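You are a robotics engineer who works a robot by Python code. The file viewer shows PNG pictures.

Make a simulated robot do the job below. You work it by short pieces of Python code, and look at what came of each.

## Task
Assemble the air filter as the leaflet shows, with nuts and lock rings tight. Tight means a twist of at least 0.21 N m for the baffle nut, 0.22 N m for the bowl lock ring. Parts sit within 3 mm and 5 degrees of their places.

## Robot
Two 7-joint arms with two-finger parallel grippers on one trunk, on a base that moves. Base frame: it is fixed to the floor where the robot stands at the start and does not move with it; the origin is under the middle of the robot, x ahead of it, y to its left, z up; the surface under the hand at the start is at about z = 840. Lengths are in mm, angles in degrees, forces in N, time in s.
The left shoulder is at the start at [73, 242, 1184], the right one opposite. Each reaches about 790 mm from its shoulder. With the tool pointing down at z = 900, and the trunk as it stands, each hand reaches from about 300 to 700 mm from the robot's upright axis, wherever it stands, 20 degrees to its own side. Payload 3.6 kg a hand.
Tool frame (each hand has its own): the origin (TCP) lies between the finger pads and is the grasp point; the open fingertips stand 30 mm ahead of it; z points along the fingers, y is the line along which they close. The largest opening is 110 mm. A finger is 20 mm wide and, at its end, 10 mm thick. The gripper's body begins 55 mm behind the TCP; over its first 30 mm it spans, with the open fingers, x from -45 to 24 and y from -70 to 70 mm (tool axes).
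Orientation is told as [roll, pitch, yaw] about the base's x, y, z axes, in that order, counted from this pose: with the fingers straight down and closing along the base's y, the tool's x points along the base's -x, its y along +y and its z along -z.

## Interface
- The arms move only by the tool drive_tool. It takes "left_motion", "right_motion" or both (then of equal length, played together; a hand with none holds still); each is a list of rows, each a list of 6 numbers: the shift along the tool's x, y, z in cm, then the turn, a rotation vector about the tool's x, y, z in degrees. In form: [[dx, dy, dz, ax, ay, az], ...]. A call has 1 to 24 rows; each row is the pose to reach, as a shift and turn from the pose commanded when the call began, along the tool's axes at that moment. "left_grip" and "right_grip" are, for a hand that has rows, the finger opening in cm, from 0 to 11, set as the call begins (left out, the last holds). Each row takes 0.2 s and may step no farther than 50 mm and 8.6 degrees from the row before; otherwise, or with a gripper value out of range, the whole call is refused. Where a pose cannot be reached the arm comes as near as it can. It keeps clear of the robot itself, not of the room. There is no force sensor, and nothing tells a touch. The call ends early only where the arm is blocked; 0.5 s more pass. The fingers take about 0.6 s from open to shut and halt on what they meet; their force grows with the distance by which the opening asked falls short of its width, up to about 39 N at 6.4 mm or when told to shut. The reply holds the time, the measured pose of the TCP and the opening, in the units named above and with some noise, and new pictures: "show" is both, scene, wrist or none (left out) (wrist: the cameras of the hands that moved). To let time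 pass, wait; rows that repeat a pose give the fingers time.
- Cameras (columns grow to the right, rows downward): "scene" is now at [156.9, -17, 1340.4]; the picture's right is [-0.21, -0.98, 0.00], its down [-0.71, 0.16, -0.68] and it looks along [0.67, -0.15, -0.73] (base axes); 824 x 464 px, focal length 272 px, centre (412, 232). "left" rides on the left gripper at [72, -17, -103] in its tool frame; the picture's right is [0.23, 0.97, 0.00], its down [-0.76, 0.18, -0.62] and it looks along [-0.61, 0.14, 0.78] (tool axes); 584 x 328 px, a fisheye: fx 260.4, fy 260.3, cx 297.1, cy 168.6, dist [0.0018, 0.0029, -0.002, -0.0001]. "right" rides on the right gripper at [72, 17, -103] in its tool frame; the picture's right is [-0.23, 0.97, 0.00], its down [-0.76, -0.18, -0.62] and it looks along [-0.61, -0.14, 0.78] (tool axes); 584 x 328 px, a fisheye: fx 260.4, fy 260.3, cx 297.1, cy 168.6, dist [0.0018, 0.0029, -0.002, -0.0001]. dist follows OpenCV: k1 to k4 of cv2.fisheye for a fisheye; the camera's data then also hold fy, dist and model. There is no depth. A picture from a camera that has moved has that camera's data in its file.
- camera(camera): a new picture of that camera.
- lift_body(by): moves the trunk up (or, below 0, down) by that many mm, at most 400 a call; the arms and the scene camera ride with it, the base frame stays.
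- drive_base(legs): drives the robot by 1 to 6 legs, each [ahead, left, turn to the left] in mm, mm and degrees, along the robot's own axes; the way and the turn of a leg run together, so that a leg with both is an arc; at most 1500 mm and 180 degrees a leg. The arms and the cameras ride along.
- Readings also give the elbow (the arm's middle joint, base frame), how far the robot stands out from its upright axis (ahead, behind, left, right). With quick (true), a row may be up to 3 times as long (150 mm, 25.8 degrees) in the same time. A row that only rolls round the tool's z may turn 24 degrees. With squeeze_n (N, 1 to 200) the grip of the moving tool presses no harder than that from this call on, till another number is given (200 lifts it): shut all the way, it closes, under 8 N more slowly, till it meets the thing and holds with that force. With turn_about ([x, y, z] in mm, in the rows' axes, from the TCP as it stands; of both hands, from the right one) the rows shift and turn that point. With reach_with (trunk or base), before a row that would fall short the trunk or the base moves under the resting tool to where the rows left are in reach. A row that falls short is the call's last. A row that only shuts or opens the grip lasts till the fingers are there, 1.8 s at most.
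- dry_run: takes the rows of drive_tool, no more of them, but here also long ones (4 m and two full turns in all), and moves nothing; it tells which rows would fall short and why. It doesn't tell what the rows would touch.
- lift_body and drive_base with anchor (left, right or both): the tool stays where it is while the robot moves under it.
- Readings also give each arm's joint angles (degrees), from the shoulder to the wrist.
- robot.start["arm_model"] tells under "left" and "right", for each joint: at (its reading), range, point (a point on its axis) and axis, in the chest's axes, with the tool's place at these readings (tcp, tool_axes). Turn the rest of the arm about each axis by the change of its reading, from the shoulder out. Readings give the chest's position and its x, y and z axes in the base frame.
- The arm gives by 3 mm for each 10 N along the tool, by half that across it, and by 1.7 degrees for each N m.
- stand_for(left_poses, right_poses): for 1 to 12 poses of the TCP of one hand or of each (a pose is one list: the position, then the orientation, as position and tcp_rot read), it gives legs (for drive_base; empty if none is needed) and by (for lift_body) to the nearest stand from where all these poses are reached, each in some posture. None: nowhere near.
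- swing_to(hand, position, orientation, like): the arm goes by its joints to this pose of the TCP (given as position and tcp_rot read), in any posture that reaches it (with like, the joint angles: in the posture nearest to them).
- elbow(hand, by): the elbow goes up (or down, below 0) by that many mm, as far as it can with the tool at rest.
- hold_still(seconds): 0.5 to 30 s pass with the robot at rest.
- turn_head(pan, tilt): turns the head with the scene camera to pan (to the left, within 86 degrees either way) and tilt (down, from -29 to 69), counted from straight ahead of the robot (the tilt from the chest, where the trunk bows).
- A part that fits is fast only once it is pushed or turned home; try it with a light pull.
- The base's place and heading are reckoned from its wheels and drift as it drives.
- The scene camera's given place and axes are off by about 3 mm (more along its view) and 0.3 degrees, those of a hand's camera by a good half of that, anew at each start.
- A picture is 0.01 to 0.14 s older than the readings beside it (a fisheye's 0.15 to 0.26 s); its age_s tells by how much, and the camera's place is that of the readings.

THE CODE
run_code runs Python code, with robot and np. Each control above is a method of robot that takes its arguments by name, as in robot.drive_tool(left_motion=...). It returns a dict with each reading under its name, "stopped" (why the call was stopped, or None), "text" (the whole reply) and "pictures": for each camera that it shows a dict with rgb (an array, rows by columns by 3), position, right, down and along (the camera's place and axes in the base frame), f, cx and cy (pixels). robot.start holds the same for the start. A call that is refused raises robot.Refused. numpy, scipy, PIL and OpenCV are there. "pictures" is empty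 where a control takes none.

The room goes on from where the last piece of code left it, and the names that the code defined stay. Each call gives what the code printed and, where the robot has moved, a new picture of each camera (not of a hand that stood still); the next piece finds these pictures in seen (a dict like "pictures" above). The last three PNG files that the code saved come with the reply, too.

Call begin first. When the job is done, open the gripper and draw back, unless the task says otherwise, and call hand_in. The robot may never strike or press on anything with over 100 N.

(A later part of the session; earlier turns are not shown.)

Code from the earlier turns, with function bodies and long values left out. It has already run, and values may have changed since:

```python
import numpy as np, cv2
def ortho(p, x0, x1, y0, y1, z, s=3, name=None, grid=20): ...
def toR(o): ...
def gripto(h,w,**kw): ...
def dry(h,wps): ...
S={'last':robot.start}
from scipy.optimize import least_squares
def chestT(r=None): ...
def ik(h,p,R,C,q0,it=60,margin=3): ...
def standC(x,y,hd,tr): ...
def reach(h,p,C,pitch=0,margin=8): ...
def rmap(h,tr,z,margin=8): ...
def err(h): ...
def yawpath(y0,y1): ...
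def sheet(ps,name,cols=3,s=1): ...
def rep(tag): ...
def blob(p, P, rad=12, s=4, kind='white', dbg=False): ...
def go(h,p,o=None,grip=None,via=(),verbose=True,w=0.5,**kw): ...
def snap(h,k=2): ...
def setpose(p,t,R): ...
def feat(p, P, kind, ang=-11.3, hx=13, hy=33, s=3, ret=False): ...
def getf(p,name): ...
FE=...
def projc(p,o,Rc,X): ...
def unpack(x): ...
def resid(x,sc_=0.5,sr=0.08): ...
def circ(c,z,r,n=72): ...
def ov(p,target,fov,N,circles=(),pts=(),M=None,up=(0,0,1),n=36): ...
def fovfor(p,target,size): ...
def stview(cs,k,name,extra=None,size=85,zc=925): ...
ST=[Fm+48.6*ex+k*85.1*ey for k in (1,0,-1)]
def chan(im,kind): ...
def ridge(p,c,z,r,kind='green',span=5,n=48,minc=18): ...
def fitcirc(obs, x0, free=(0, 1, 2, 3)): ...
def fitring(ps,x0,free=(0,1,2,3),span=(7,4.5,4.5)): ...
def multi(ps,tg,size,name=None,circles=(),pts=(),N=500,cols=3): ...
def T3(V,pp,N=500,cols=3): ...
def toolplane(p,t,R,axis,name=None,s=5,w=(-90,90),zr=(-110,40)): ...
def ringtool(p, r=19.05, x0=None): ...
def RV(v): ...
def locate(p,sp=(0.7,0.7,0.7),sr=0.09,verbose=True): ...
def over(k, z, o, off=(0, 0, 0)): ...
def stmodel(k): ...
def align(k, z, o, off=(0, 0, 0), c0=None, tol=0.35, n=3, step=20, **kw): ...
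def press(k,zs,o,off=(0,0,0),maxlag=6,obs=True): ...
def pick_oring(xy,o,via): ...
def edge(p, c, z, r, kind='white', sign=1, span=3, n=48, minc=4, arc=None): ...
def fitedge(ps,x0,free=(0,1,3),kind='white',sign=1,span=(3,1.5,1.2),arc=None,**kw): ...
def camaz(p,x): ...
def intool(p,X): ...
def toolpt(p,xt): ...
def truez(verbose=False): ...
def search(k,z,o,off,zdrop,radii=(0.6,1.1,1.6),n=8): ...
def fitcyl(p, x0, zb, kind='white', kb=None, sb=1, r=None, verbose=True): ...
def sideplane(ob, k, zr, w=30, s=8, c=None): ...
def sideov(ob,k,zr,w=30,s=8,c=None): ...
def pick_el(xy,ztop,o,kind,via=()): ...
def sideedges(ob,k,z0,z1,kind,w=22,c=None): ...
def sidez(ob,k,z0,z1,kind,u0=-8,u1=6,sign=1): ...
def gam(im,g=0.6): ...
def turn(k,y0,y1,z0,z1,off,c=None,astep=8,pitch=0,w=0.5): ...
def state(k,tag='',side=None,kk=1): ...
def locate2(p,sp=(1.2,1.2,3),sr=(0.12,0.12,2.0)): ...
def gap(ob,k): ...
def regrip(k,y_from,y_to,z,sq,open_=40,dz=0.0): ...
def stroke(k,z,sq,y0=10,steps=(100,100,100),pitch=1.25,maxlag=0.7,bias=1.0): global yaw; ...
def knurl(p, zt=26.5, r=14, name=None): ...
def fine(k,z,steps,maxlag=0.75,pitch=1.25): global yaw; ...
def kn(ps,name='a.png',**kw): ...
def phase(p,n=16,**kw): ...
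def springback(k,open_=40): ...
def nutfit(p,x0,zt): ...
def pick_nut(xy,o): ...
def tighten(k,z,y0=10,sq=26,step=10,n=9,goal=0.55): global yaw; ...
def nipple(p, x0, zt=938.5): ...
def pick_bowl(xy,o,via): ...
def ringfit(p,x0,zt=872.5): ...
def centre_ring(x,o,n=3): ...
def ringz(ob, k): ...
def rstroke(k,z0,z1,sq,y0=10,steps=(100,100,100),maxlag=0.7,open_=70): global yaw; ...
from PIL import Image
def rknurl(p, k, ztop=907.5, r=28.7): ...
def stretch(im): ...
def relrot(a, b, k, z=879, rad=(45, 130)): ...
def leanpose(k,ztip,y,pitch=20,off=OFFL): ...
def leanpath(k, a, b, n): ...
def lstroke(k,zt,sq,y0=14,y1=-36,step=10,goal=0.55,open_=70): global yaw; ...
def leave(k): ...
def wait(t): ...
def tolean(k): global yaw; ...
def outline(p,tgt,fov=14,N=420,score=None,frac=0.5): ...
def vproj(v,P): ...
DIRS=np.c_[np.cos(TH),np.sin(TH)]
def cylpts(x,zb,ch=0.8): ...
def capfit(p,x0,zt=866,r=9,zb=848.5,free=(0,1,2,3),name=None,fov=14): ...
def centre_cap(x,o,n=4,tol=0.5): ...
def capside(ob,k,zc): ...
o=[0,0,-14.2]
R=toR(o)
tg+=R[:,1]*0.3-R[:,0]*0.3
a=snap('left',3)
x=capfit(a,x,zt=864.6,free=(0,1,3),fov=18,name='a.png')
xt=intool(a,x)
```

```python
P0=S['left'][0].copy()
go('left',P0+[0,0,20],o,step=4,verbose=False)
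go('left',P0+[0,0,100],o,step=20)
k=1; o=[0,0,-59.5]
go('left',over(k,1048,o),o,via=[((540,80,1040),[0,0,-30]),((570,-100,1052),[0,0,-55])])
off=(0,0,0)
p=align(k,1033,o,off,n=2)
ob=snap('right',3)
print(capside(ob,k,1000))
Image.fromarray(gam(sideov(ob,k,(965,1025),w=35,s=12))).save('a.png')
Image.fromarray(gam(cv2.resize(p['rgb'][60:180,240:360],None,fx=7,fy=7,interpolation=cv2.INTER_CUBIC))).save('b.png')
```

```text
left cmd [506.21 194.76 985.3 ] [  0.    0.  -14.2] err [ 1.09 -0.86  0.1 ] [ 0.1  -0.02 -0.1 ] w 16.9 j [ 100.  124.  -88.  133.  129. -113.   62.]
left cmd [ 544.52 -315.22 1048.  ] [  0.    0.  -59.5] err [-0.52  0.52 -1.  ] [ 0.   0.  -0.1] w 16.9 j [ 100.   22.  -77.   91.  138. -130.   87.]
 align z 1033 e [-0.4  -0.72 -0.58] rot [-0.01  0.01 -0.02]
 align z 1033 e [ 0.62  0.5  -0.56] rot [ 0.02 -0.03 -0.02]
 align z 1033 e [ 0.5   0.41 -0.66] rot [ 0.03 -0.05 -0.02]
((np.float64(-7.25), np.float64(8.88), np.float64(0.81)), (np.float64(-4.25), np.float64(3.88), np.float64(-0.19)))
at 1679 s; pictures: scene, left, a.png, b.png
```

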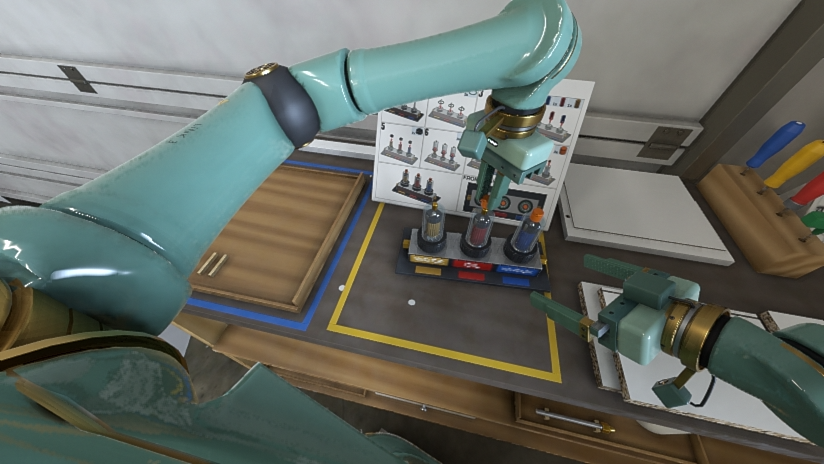

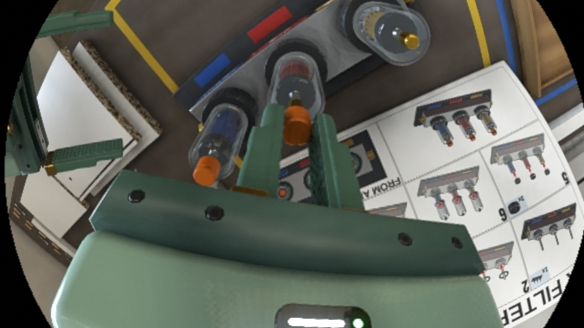

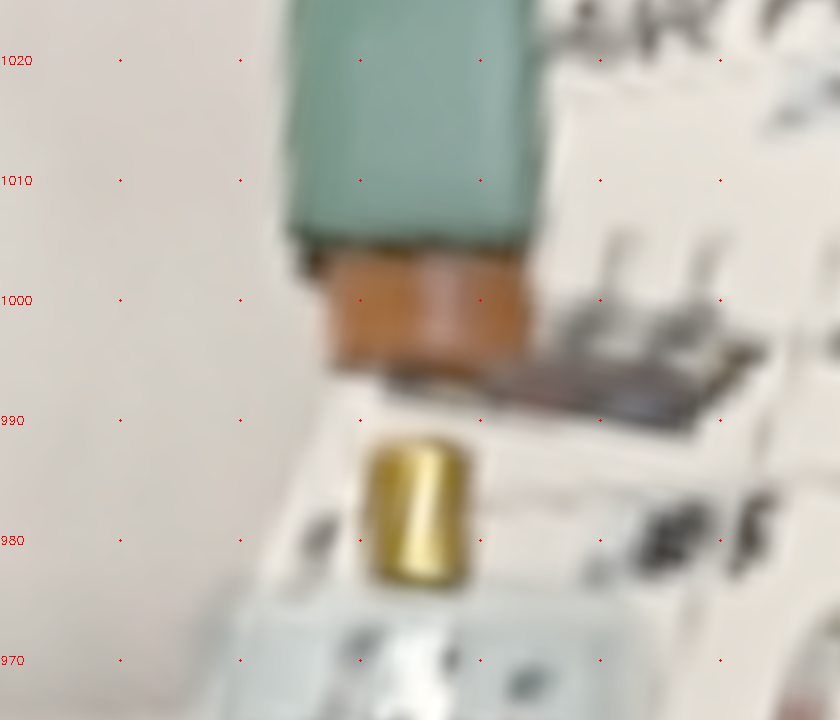

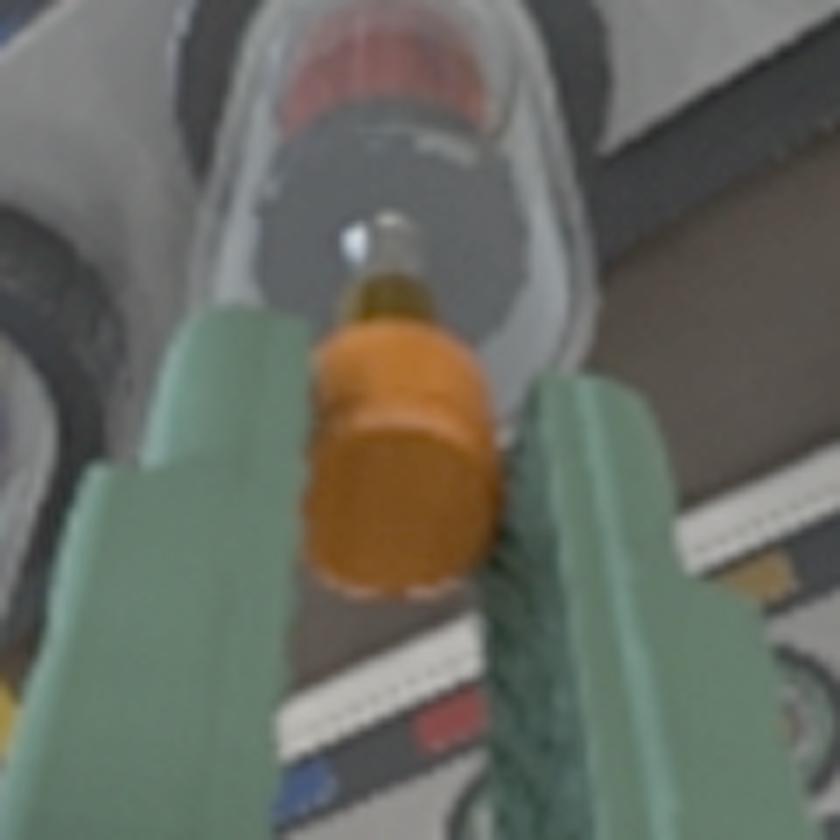

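```python
off=(-1.0,0,0); c=S['c'].copy()+np.array([-0.25,-0.2,0])
for z in (1031,1029.5):
    go('left',over(k,z,o,off)+c,o,step=2,verbose=False)
    p=snap('left',2); locate(p,verbose=False); e=p['pose'][0]-over(k,z,o,off); ob=snap('right',2)
    print(z,'e',e,'tool',toR(o).T@e,capside(ob,k,z-33.5))
    c[:2]-=0.4*e[:2]
Image.fromarray(gam(sideov(ob,k,(965,1025),w=35,s=12))).save('a.png')
```

```text
1031 e [ 0.44  0.04 -0.21] tool [-0.19  0.4   0.21] ((np.float64(-8.0), np.float64(8.12), np.float64(0.06)), (np.float64(-4.38), np.float64(3.88), np.float64(-0.25)))
1029.5 e [ 0.21 -0.23 -0.2 ] tool [-0.31  0.06  0.2 ] ((np.float64(-7.88), np.float64(8.62), np.float64(0.38)), (np.float64(-4.25), np.float64(3.88), np.float64(-0.19)))
at 1681 s; pictures: scene, a.png
```

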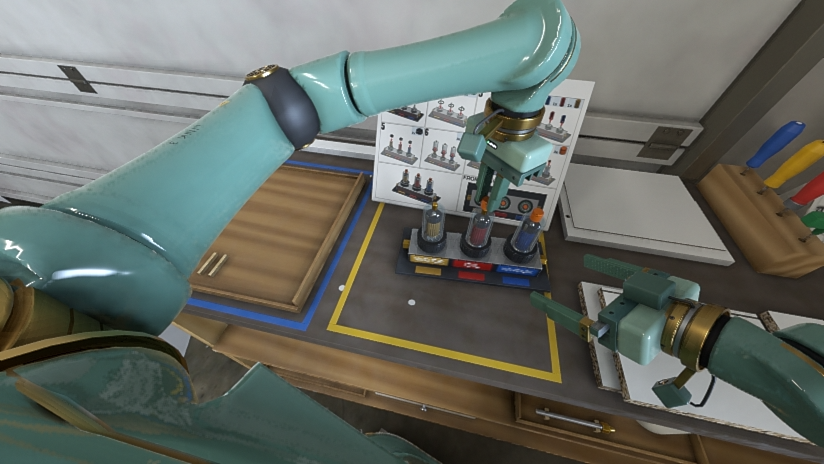

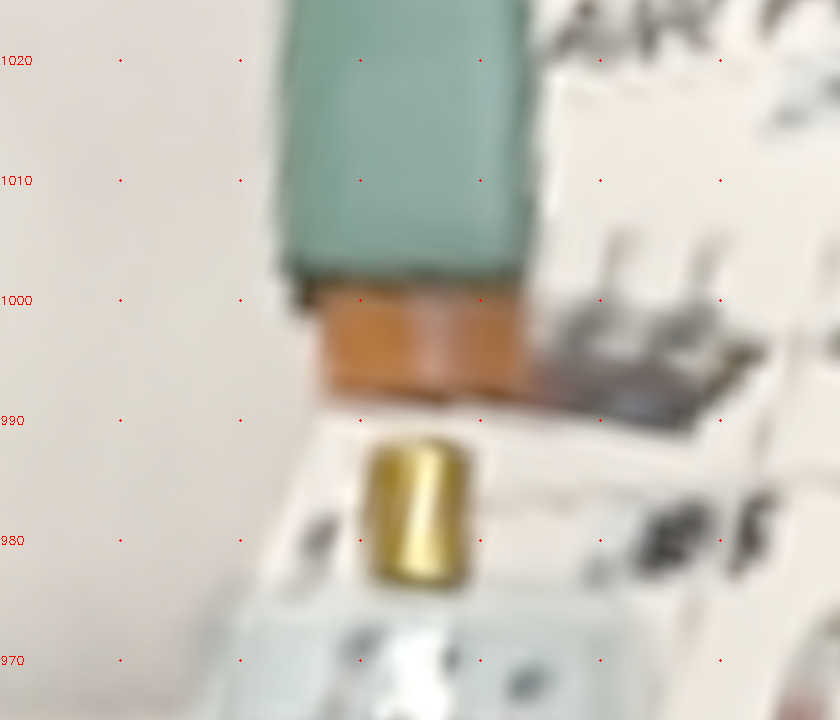

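```python
S['c']=c.copy(); off=(-1.2,0,0)
L,Rr=press(k,[1026,1023,1020,1017,1015,1013,1011,1009],o,off,maxlag=4.5)
sheet([gam(sideov(q,k,(965,1015),w=25,s=8)) for q in Rr],'a.png',4)
```

```text
z 1026 true z 1025.8 read z 1025.7 e [ 0.23  0.66 -0.21] rot [ 0.03 -0.04 -0.05] w 16.9
 z 1023 true z 1022.9 read z 1024.6 e [ 0.54  0.08 -0.1 ] rot [ 0.   -0.05 -0.03] w 16.9
 z 1020 true z 1020.2 read z 1020.7 e [-0.02 -0.15  0.17] rot [-0.01 -0.03 -0.03] w 16.9
 z 1017 true z 1017.2 read z 1018.1 e [0.05 0.31 0.16] rot [ 0.01 -0.03 -0.05] w 16.9
 z 1015 true z 1015.4 read z 1016.4 e [-0.03  0.23  0.37] rot [ 0.01 -0.03 -0.04] w 16.9
 z 1013 true z 1013.5 read z 1015.0 e [ 0.6  -0.    0.49] rot [-0.   -0.05 -0.04] w 16.9
 z 1011 true z 1013.9 read z 1015.0 e [ 0.81 -0.13  2.9 ] rot [-0.01 -0.05 -0.03] w 16.9
 z 1009 true z 1013.4 read z 1015.0 e [ 0.94 -0.37  4.41] rot [-0.02 -0.05 -0.02] w 16.9
at 1690 s; pictures: scene, left, a.png
```

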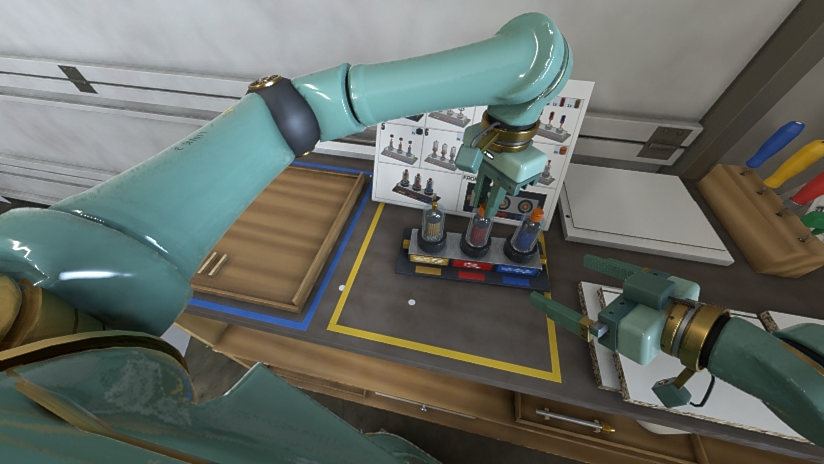

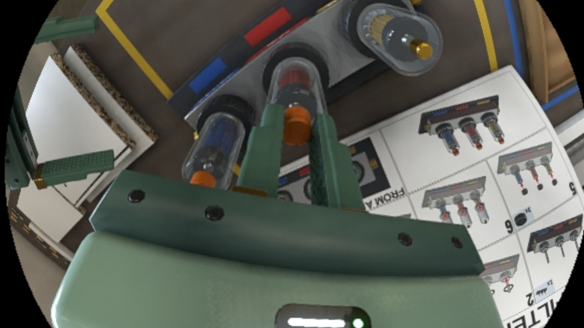

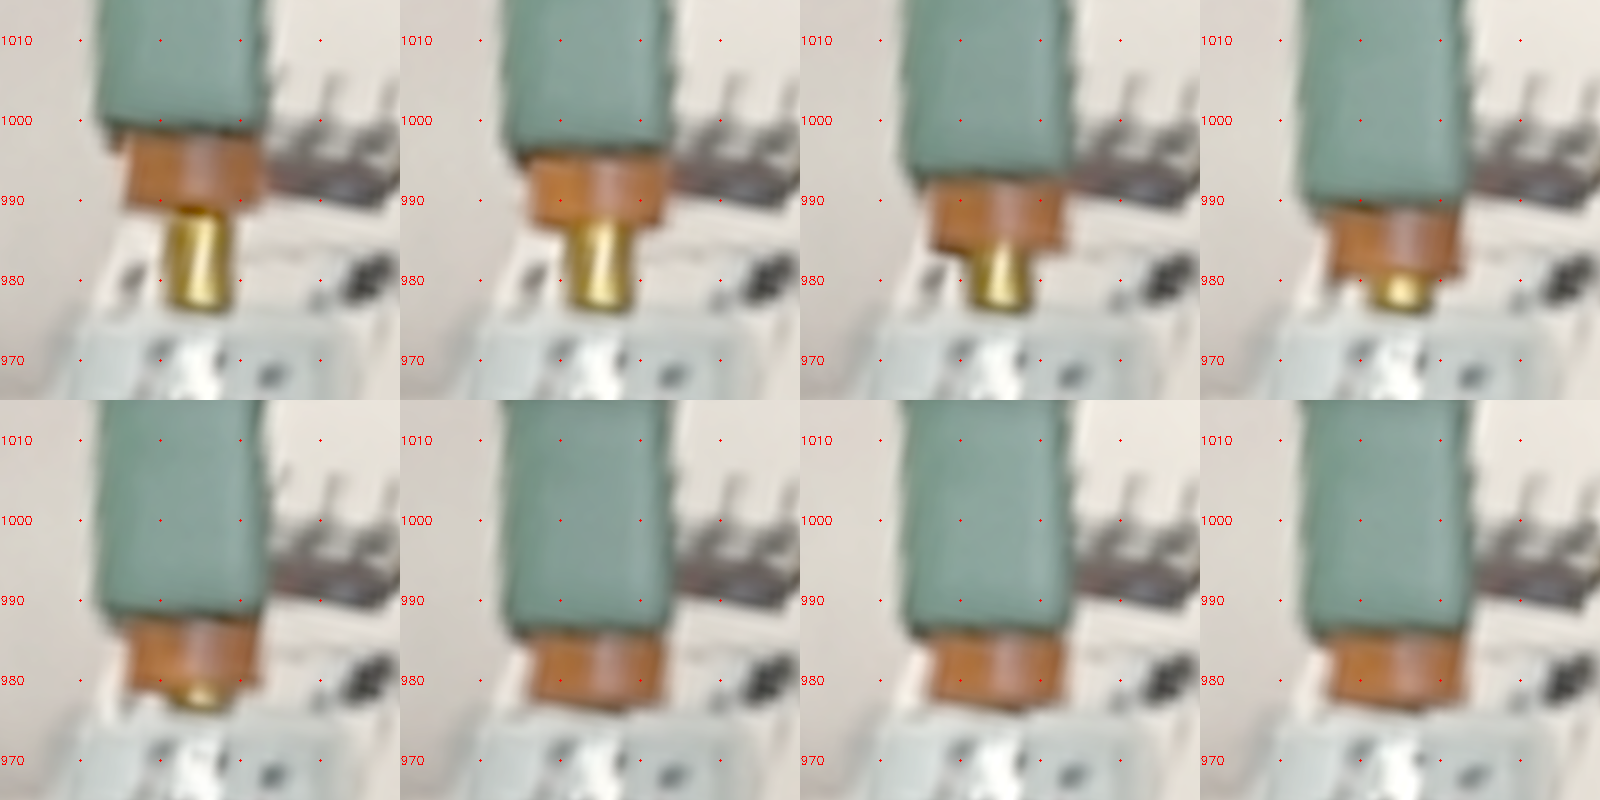

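```python
L,Rr=press(k,[1007.5,1013.5,1015.3,1009.5,1013],o,off,maxlag=9)
gripto('left',36,verbose=False); wait(0.6)
go('left',over(k,1052,o),o,step=10,verbose=False)
ob=snap('right',3)
sheet([gam(sideov(q,k,(965,1005),w=25,s=8)) for q in Rr+[ob]],'a.png',3)
```

```text
z 1007.5 true z 1013.1 read z 1014.9 e [ 0.96 -0.58  5.61] rot [-0.03 -0.05 -0.01] w 16.9
 z 1013.5 true z 1013.6 read z 1014.9 e [ 0.53 -0.14  0.07] rot [-0.01 -0.05 -0.02] w 16.9
 z 1015.3 true z 1013.8 read z 1014.9 e [ 0.37  0.01 -1.51] rot [ 0.   -0.04 -0.03] w 16.9
 z 1009.5 true z 1013.7 read z 1014.9 e [ 0.67 -0.25  4.17] rot [-0.02 -0.05 -0.03] w 16.9
 z 1013 true z 1012.9 read z 1014.9 e [ 0.51 -0.01 -0.07] rot [-0.   -0.05 -0.03] w 16.9
at 1698 s; pictures: scene, left, a.png
```

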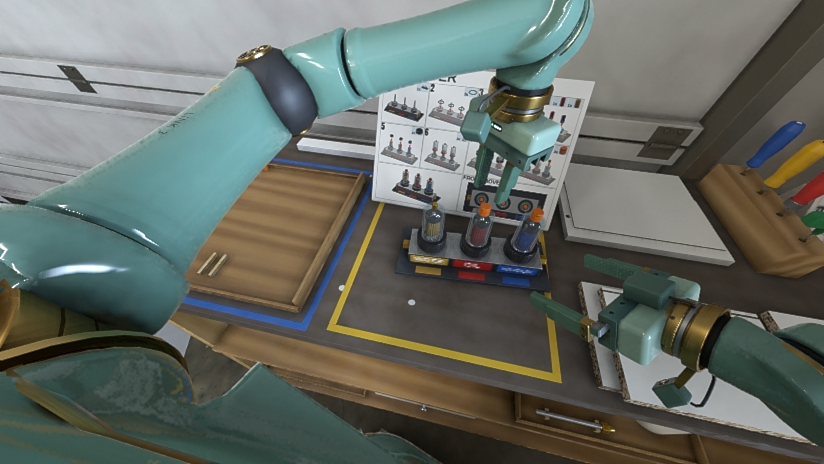

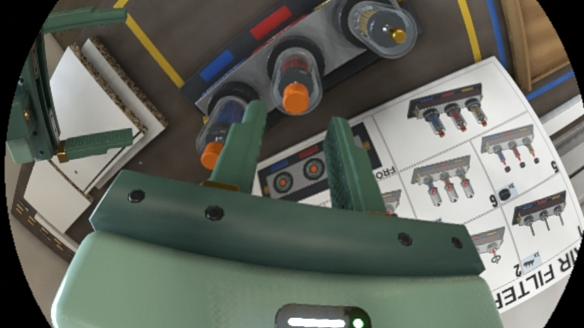

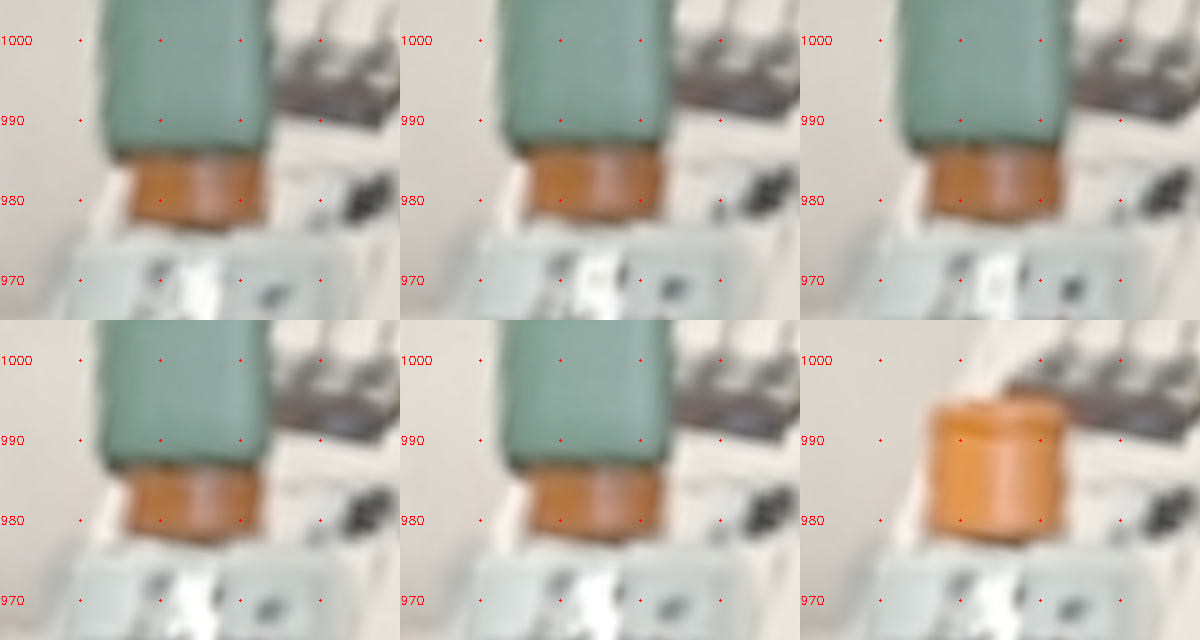

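```python
go('left',(720,130,1000),[0,-10,0],grip=34,via=[((580,-120,1055),[0,0,-45]),((640,20,1045),[0,0,-20])])
for pt in (-10,-14,-18,-22,-26):
    oo=[0,pt,0]; R=toR(oo); P=np.array([858,197,859])-R@np.array([0,0,24.])
    print(pt,P); dry('left',[(P+[0,0,40],oo),(P,oo)])
```

```text
left cmd [ 720.  130. 1000.] [  0. -10.   0.] err [-0.2  0.7  0.8] [0.2  0.1  0.13] w 34.2 j [  86.   88.  -72.   97.  117. -105.   72.]
-10 [853.83 197.   882.64]
every row is in reach
-14 [852.19 197.   882.29]
every row is in reach
-18 [850.58 197.   881.83]
every row is in reach
-22 [849.01 197.   881.25]
every row is in reach
-26 [847.48 197.   880.57]
every row is in reach
at 1702 s; pictures: scene, left
```

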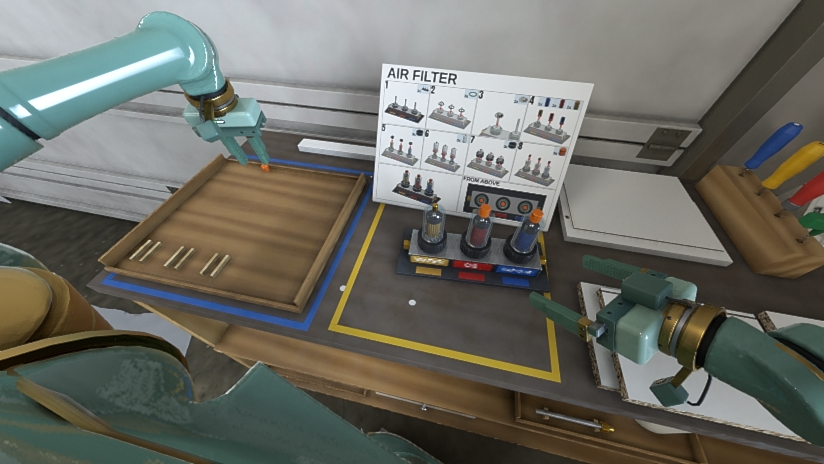

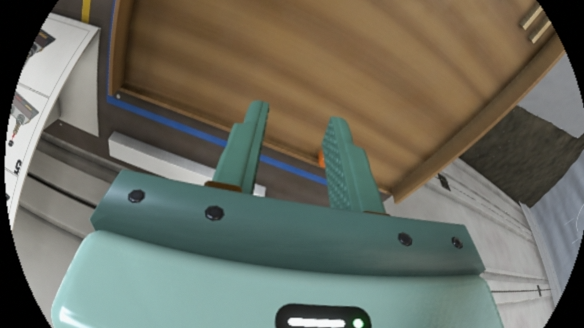

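```python
for pt in (0,-4,-8):
    oo=[0,pt,-14]; R=toR(oo); P=np.array([858,197,859])-R@np.array([0,0,24.])
    print(pt,P); dry('left',[(P+[-30,0,60],oo),(P+[0,0,25],oo),(P,oo)])
```

```text
0 [858. 197. 883.]
left hand would fall short: row 2, 3 (row 2: the arm is stretched; short by 32.0 mm and 0.0 degrees; the last pose is in reach with the trunk moved by -100.0 mm; with reach_with the robot looks for a place from which the rows are in reach)
-4 [856.38 197.41 882.94]
left hand would fall short: row 2, 3 (row 2: the arm is stretched; short by 12.0 mm and 0.0 degrees; the last pose is in reach with the trunk moved by -50.0 mm; with reach_with the robot looks for a place from which the rows are in reach)
-8 [854.76 197.81 882.77]
every row is in reach
at 1702 s; pictures: scene
```

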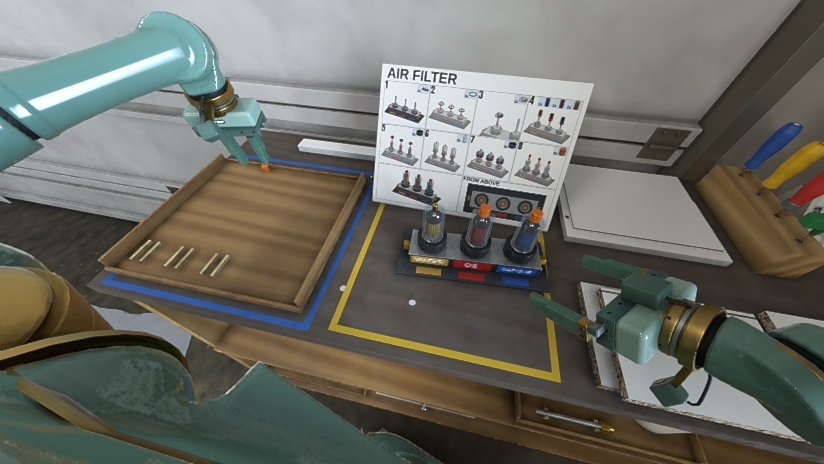

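```python
o=[0,-14,-14]; R=toR(o); GP=np.array([0,0,24.])
def cappose(xy,z=859.3): return np.array([xy[0],xy[1],z])-R@GP
go('left',cappose((856,197),905),o,via=[((800,180,960),o)])
a=snap('left',3); x=capfit(a,(858,197),zt=864.6,free=(0,1,3),name='a.png')
ortho(a,820,910,150,240,855,9,'b.png')
```

```text
left cmd [850.37 198.4  928.29] [  0. -14. -14.] err [1.43 2.1  2.11] [-0.26  0.17 -0.07] w 34.2 j [ 82.  68. -70.  43. 111. -88.  16.]
cap [858.66 196.08 864.6    9.43] res px 2.0 tool [ 7.05 -0.25 63.88]
at 1704 s; pictures: scene, left, a.png, b.png
```

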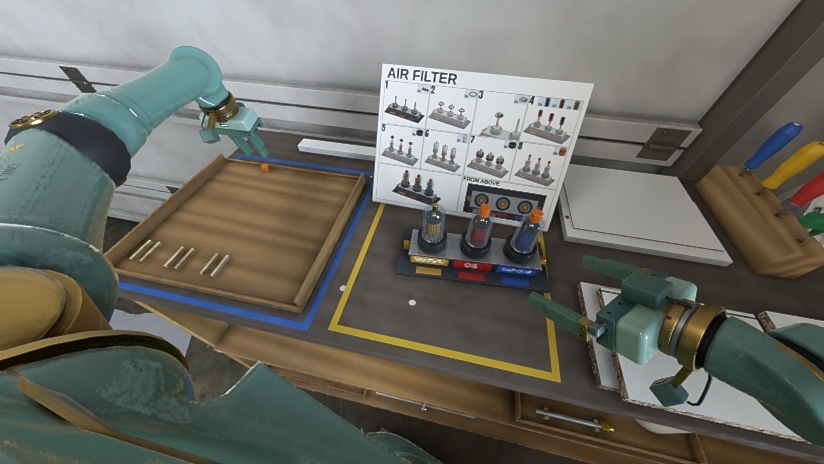

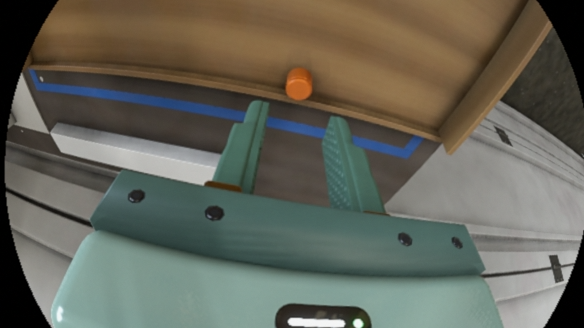

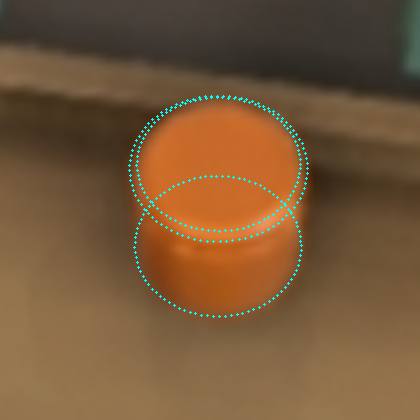

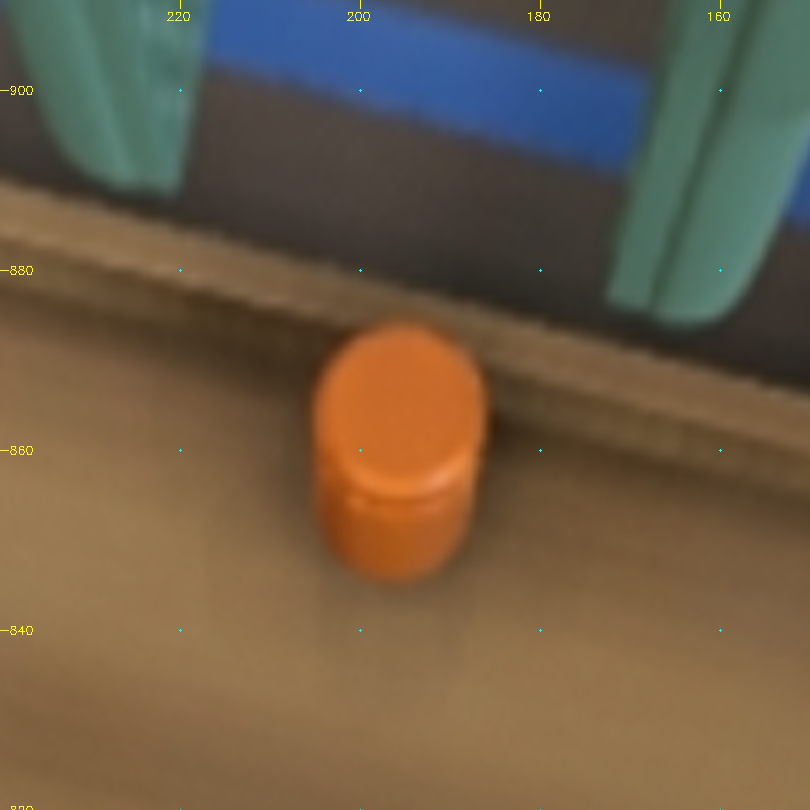

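```python
nv=np.array([np.cos(np.radians(-14)),np.sin(np.radians(-14))])
go('left',cappose(x[:2]-2.5*nv,874),o,step=6)
a=snap('left',3); x=capfit(a,x,zt=864.6,free=(0,1,3),fov=16)
go('left',cappose(x[:2]-2.5*nv,861.5),o,step=3)
a=snap('left',3); x=capfit(a,x,zt=864.6,free=(0,1,3),fov=18,name='a.png')
print('rel', (x[:2]-(S['left'][0]+R@GP)[:2]))
Image.fromarray(gam(cv2.resize(a['rgb'][40:180,220:380],None,fx=6,fy=6,interpolation=cv2.INTER_CUBIC))).save('b.png')
```

```text
left cmd [850.6  198.09 897.29] [  0. -14. -14.] err [-0.    0.91  0.61] [-0.26  0.17 -0.07] w 34.2 j [ 78.  66. -70.  41. 110. -83.  14.]
cap [859.08 196.79 864.6    9.37] res px 2.5 tool [-0.38  0.79 33.78]
left cmd [851.02 198.8  884.79] [  0. -14. -14.] err [0.88 0.4  0.21] [-0.26  0.17 -0.07] w 34.2 j [ 76.  65. -69.  39. 110. -81.  12.]
cap [859.77 198.24 864.6   11.26] res px 8.2 tool [-3.49  1.57 21.67]
rel [3.12 0.84]
at 1708 s; pictures: scene, left, a.png, b.png
```

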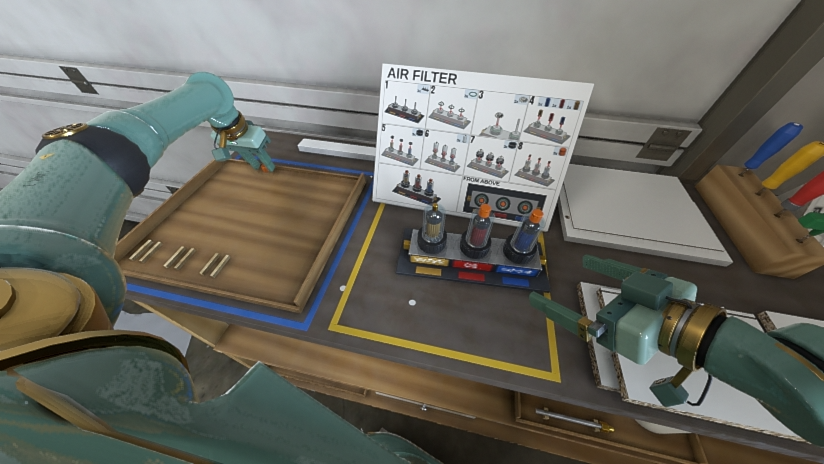

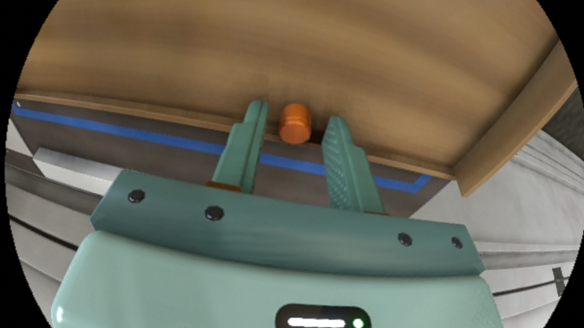

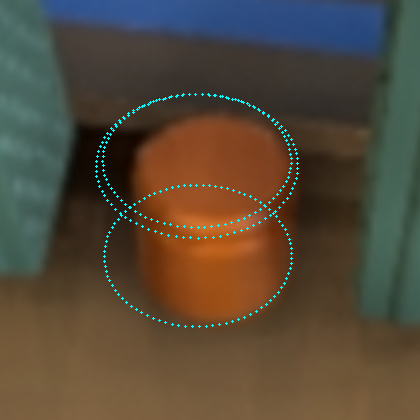

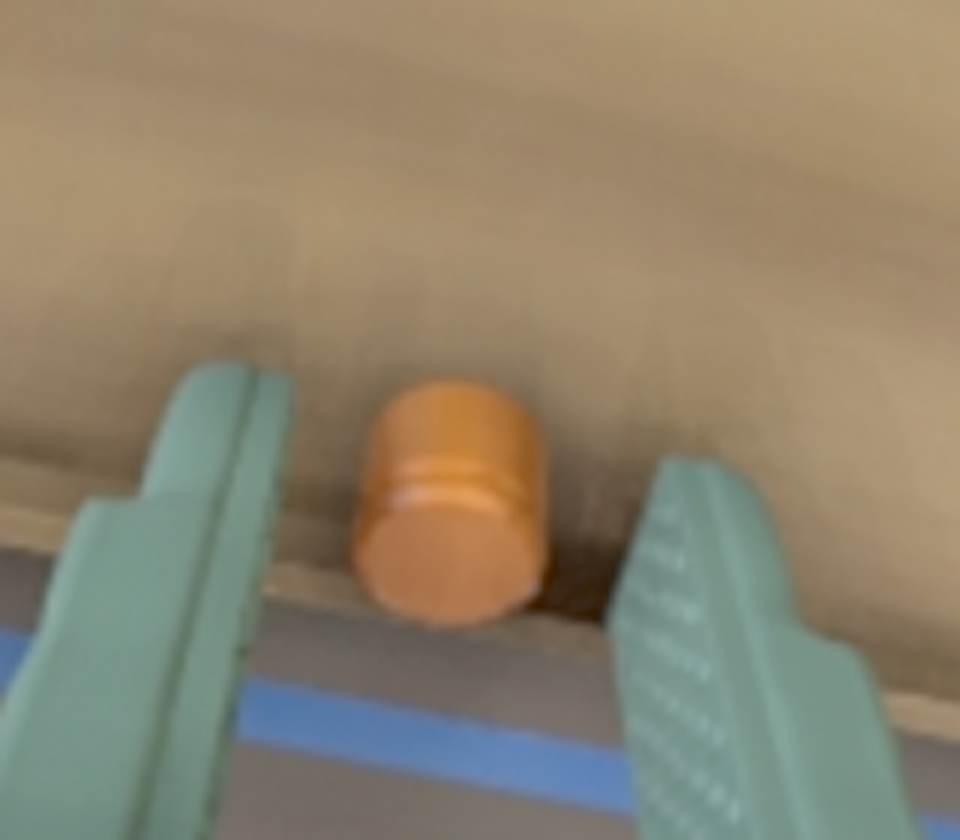

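```python
_outline=outline
def outline(p,tgt,fov=14,N=420,score=None,frac=0.5):
    return _outline(p,tgt,fov,N,score or (lambda im:(im[...,0]-im[...,1])),frac)
x=capfit(a,(858.8,196.3),zt=864.6,free=(0,1,3),fov=18,name='a.png'); xt=intool(a,x)
print('rel', (x[:2]-(S['left'][0]+R@GP)[:2]))
if abs(xt[1])>0.7:
    go('left',S['left'][0]+0.7*R[:,1]*xt[1],o,step=3)
    a=snap('left',3); x=capfit(a,x,zt=864.6,free=(0,1,3),fov=18,name='a.png'); xt=intool(a,x)
assert abs(xt[1])<1.2 and not S['stop']
CAPT=xt.copy()
gripto('left',0,squeeze_n=30); wait(0.8)
P0=S['left'][0].copy()
go('left',P0+[-2,0.5,18],o,step=3,verbose=False)
go('left',P0+[-60,0,100],o,step=20)
```

```text
cap [857.92 196.4  864.6    8.25] res px 1.0 tool [-2.17 -0.66 21.35]
rel [ 1.26 -1.  ]
left at [852.7 199.5 886.8] [ -0.3 -13.8 -14. ] err [1.68 0.7  2.01] [-0.23  0.26 -0.07] w 16.9 t 1708.9
left cmd [791.02 198.8  984.79] [  0. -14. -14.] err [-0.82 -0.3   1.71] [-0.07  0.12 -0.02] w 16.9 j [ 80.  84. -67.  73. 114. -95.  33.]
at 1714 s; pictures: scene, left, a.png
```

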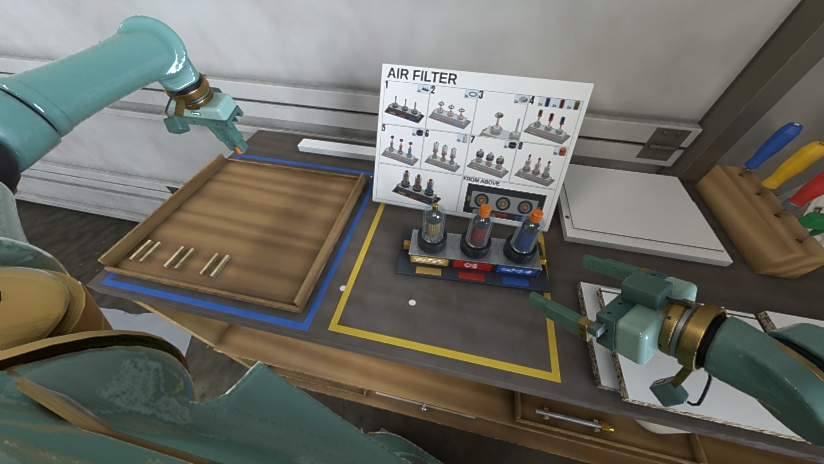

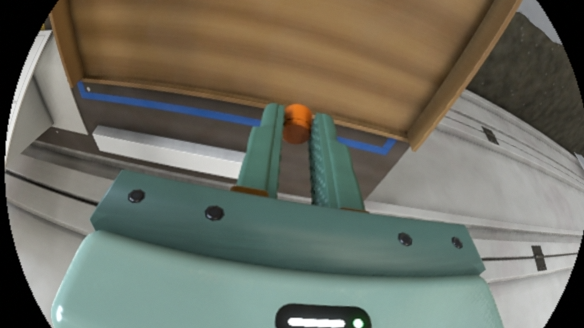

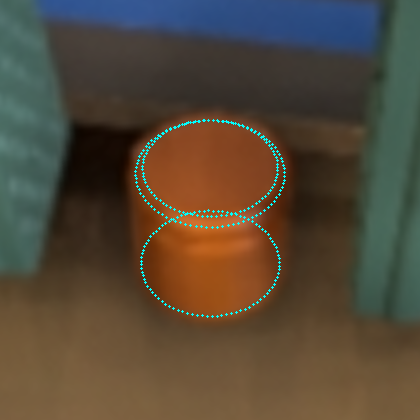

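```python
k=0; o=[0,-14,-49.5]; R=toR(o); off=(1.4,0,37.1)
dry('left',[((680,60,1050),[0,-14,-30]),((580,-100,1055),o),(over(k,1050,o,off),o),(over(k,1005,o,off),o)])
go('left',over(k,1050,o,off),o,via=[((680,60,1050),[0,-14,-30]),((580,-100,1055),o)])
go('left',over(k,1042,o,off),o,step=3)
p=snap('left',3); ob=snap('right',3)
print('nf',sum(getf(p,f) is not None for f in FE))
Image.fromarray(gam(sideov(ob,k,(965,1035),w=35,s=11))).save('a.png')
Image.fromarray(gam(cv2.resize(p['rgb'][40:160,240:360],None,fx=7,fy=7,interpolation=cv2.INTER_CUBIC))).save('b.png')
print(capside(ob,k,1008))
```

```text
every row is in reach
left cmd [ 555.53 -225.84 1050.  ] [  0.  -14.  -49.5] err [ 1.47 -1.36  0.4 ] [-0.13  0.15 -0.25] w 16.9 j [ 101.   45.  -77.  117.  124. -114.   90.]
left cmd [ 555.53 -225.84 1042.  ] [  0.  -14.  -49.5] err [ 0.37 -1.36  0.8 ] [-0.13  0.15 -0.25] w 16.9 j [ 100.   45.  -77.  118.  123. -114.   90.]
nf 2
((np.float64(-6.25), np.float64(9.62), np.float64(1.69)), (np.float64(-3.38), np.float64(4.88), np.float64(0.75)))
at 1719 s; pictures: scene, left, a.png, b.png
```

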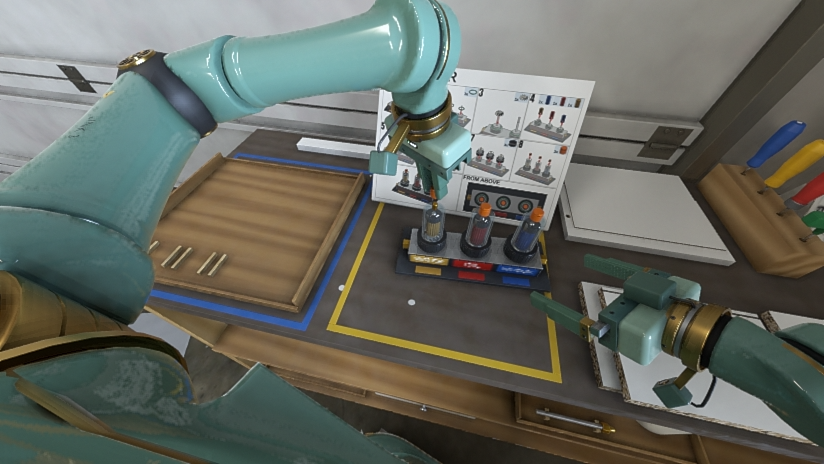

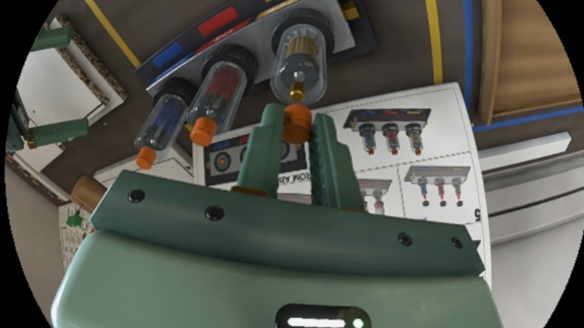

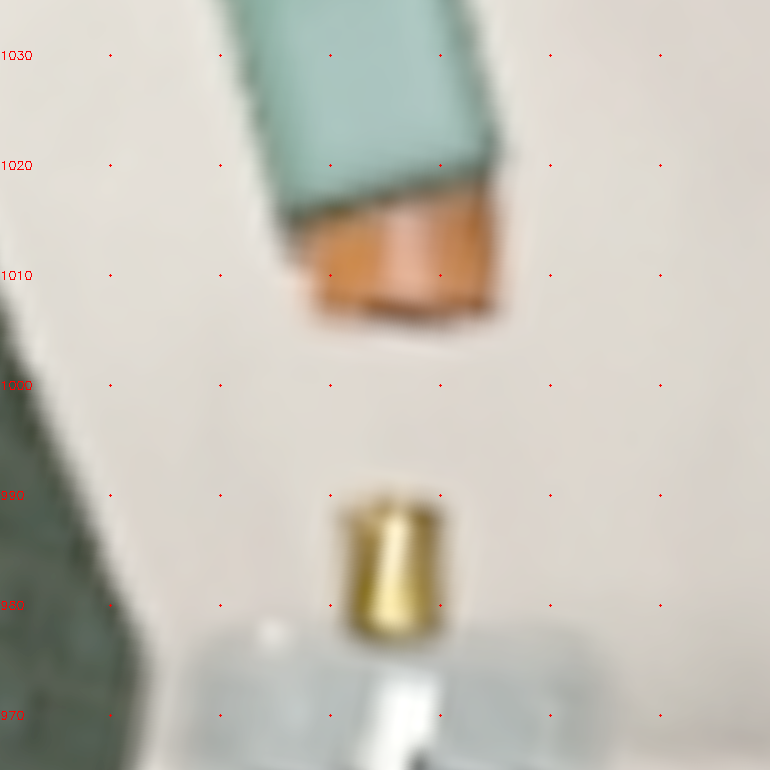

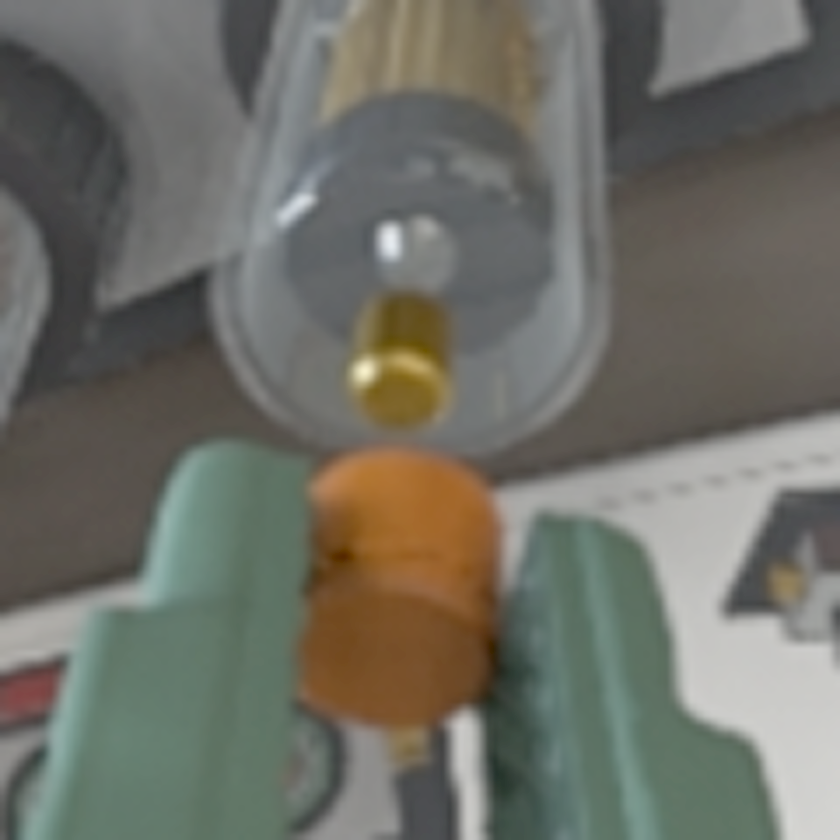

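```python
locate(p); e=p['pose'][0]-over(k,1042,o,off); ex=np.array([*R[:2,0],0]); ex/=np.linalg.norm(ex); ey=R[:,1]
print('e',e,'ex',e@ex,'ey',e@ey)
def nipfit(p,k):
    x=np.array([*ST[k][:2],989.3,4.3]); v,pts=_outline(p,(x[0],x[1],983),10,420,lambda im:(im[...,0]+im[...,1])/2-im[...,2],0.45); h=(pts@DIRS.T).max(0)
    def f(y):
        xx=x.copy(); xx[[0,1,3]]=y; return (vproj(v,cylpts(xx,977.3))@DIRS.T).max(0)-h
    s=least_squares(f,x[[0,1,3]],loss='soft_l1',f_scale=2); x[[0,1,3]]=s.x
    t,R_=p['pose']; d=x[:3]-(t+R_@np.array(off)); print('nipple',x,'res',np.median(np.abs(s.fun)),'rel to cap ex,ey',d@ex,d@ey); return x
nipfit(p,k)
c=-0.5*np.r_[e[:2],0]
for z in (1034,1030,1028):
    go('left',over(k,z,o,off)+c,o,step=2,verbose=False)
    p=snap('left',2); locate(p,verbose=False); e=p['pose'][0]-over(k,z,o,off); ob=snap('right',2)
    print(z,'e',e,'ex %.2f ey %.2f'%(e@ex,e@ey),'nf',sum(getf(p,f) is not None for f in FE),capside(ob,k,z-33))
    c[:2]-=0.4*e[:2]
Image.fromarray(gam(sideov(ob,k,(965,1025),w=35,s=12))).save('a.png')
Image.fromarray(gam(cv2.resize(p['rgb'][40:160,240:360],None,fx=7,fy=7,interpolation=cv2.INTER_CUBIC))).save('b.png')
```

```text
locate ['red', 'blu'] d [ 0.09 -0.47  0.21 -0.03 -0.    0.01] res px [-0.  0. -0. -0.]
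e [ 0.09 -0.47  0.21] ex -0.41812301541180275 ey -0.23828394318478727
nipple [ 558.84 -232.42  989.3     3.59] res 3.477708951706014 rel to cap ex,ey 0.8919900002798171 -1.5025110712356307
1034 e [ 0.26 -0.33  0.48] ex -0.42 ey -0.02 nf 2 ((np.float64(-6.25), np.float64(10.0), np.float64(1.88)), (np.float64(-3.38), np.float64(4.88), np.float64(0.75)))
1030 e [-0.05 -0.03  0.36] ex 0.00 ey -0.06 nf 2 ((np.float64(-6.62), np.float64(9.62), np.float64(1.5)), (np.float64(-3.38), np.float64(4.88), np.float64(0.75)))
1028 e [ 0.3  -0.35  0.58] ex -0.46 ey -0.00 nf 2 ((np.float64(-6.12), np.float64(9.75), np.float64(1.81)), (np.float64(-3.25), np.float64(4.88), np.float64(0.81)))
at 1724 s; pictures: scene, left, a.png, b.png
```

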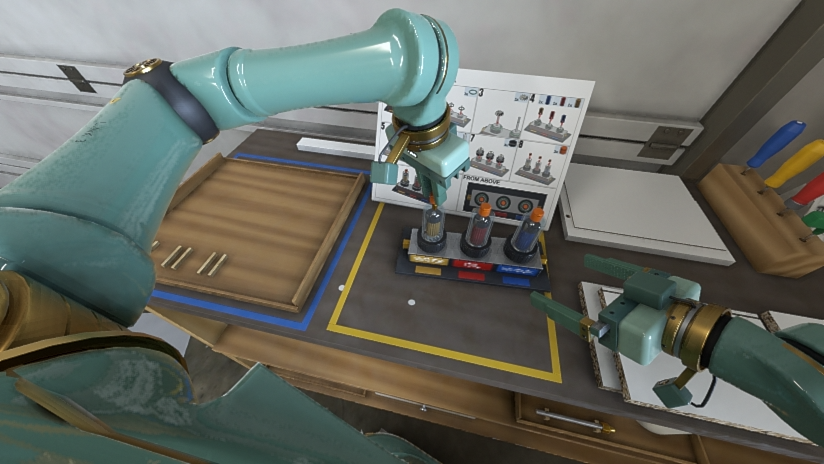

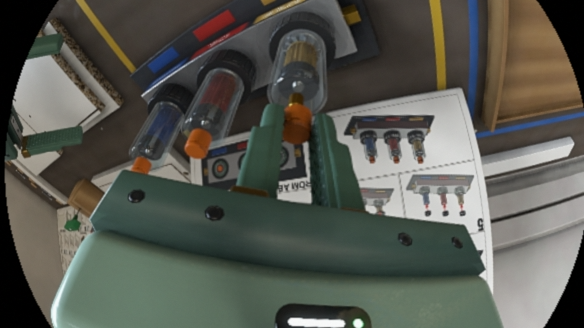

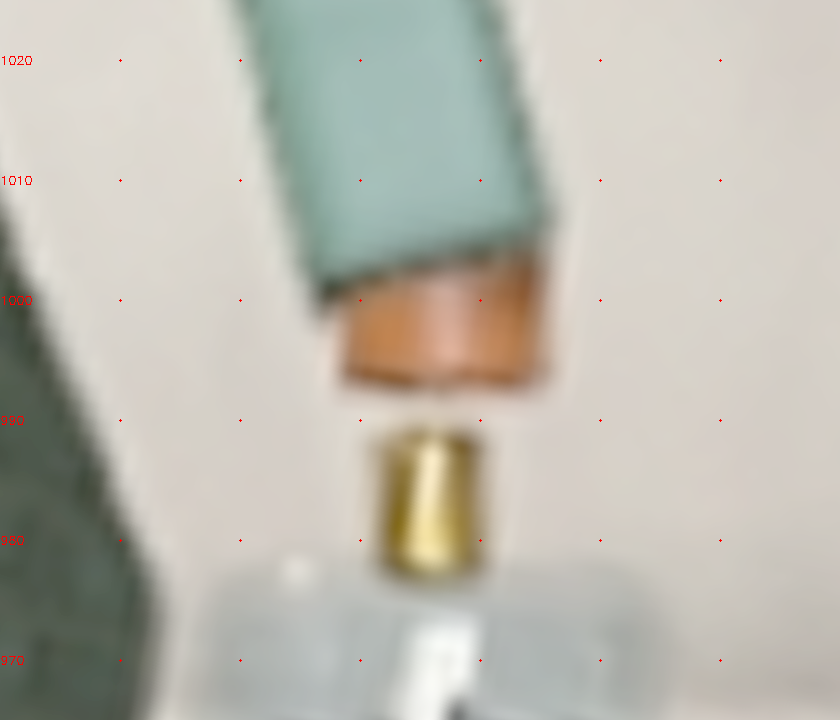

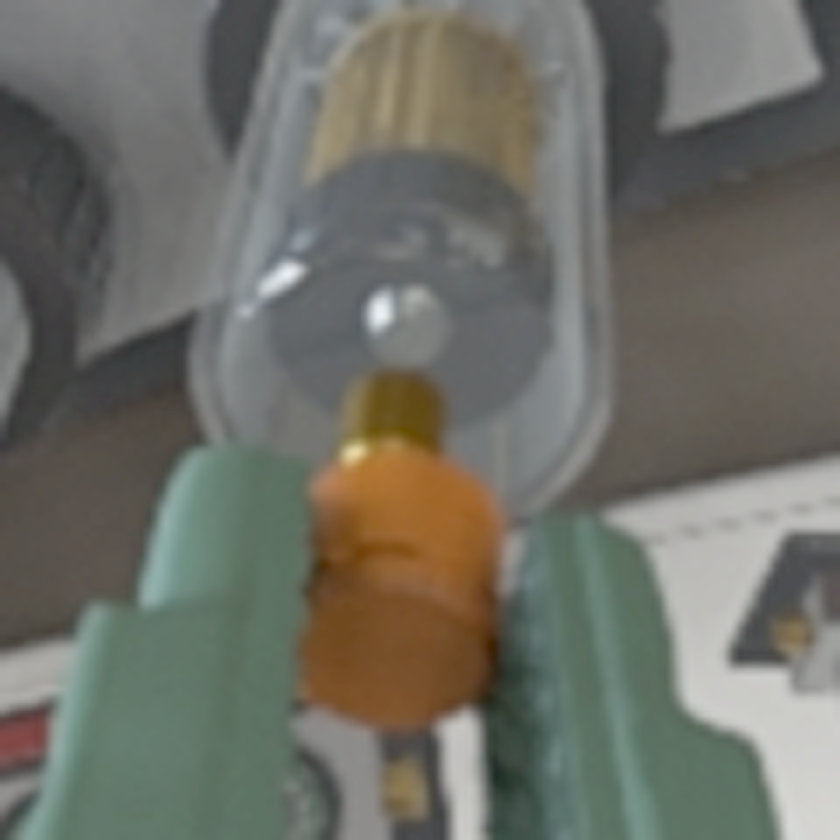

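```python
off=(0.8,1.05,37.25)
for z in (1028.5,1027):
    go('left',over(k,z,o,off)+c,o,step=2,verbose=False)
    p=snap('left',2); locate(p,verbose=False); e=p['pose'][0]-over(k,z,o,off); ob=snap('right',2)
    print(z,'e',e,'ex %.2f ey %.2f'%(e@ex,e@ey),'nf',sum(getf(p,f) is not None for f in FE),capside(ob,k,z-33))
    c[:2]-=0.4*e[:2]
Image.fromarray(gam(sideov(ob,k,(965,1025),w=35,s=12))).save('a.png')
Image.fromarray(gam(cv2.resize(p['rgb'][40:160,240:360],None,fx=7,fy=7,interpolation=cv2.INTER_CUBIC))).save('b.png')
```

```text
1028.5 e [-0.05 -0.09  0.2 ] ex -0.03 ey -0.09 nf 2 ((np.float64(-7.5), np.float64(9.0), np.float64(0.75)), (np.float64(-3.25), np.float64(4.88), np.float64(0.81)))
1027 e [-0.44 -0.08  0.32] ex 0.23 ey -0.39 nf 2 ((np.float64(-7.75), np.float64(9.0), np.float64(0.62)), (np.float64(-3.38), np.float64(4.88), np.float64(0.75)))
at 1726 s; pictures: scene, a.png, b.png
```

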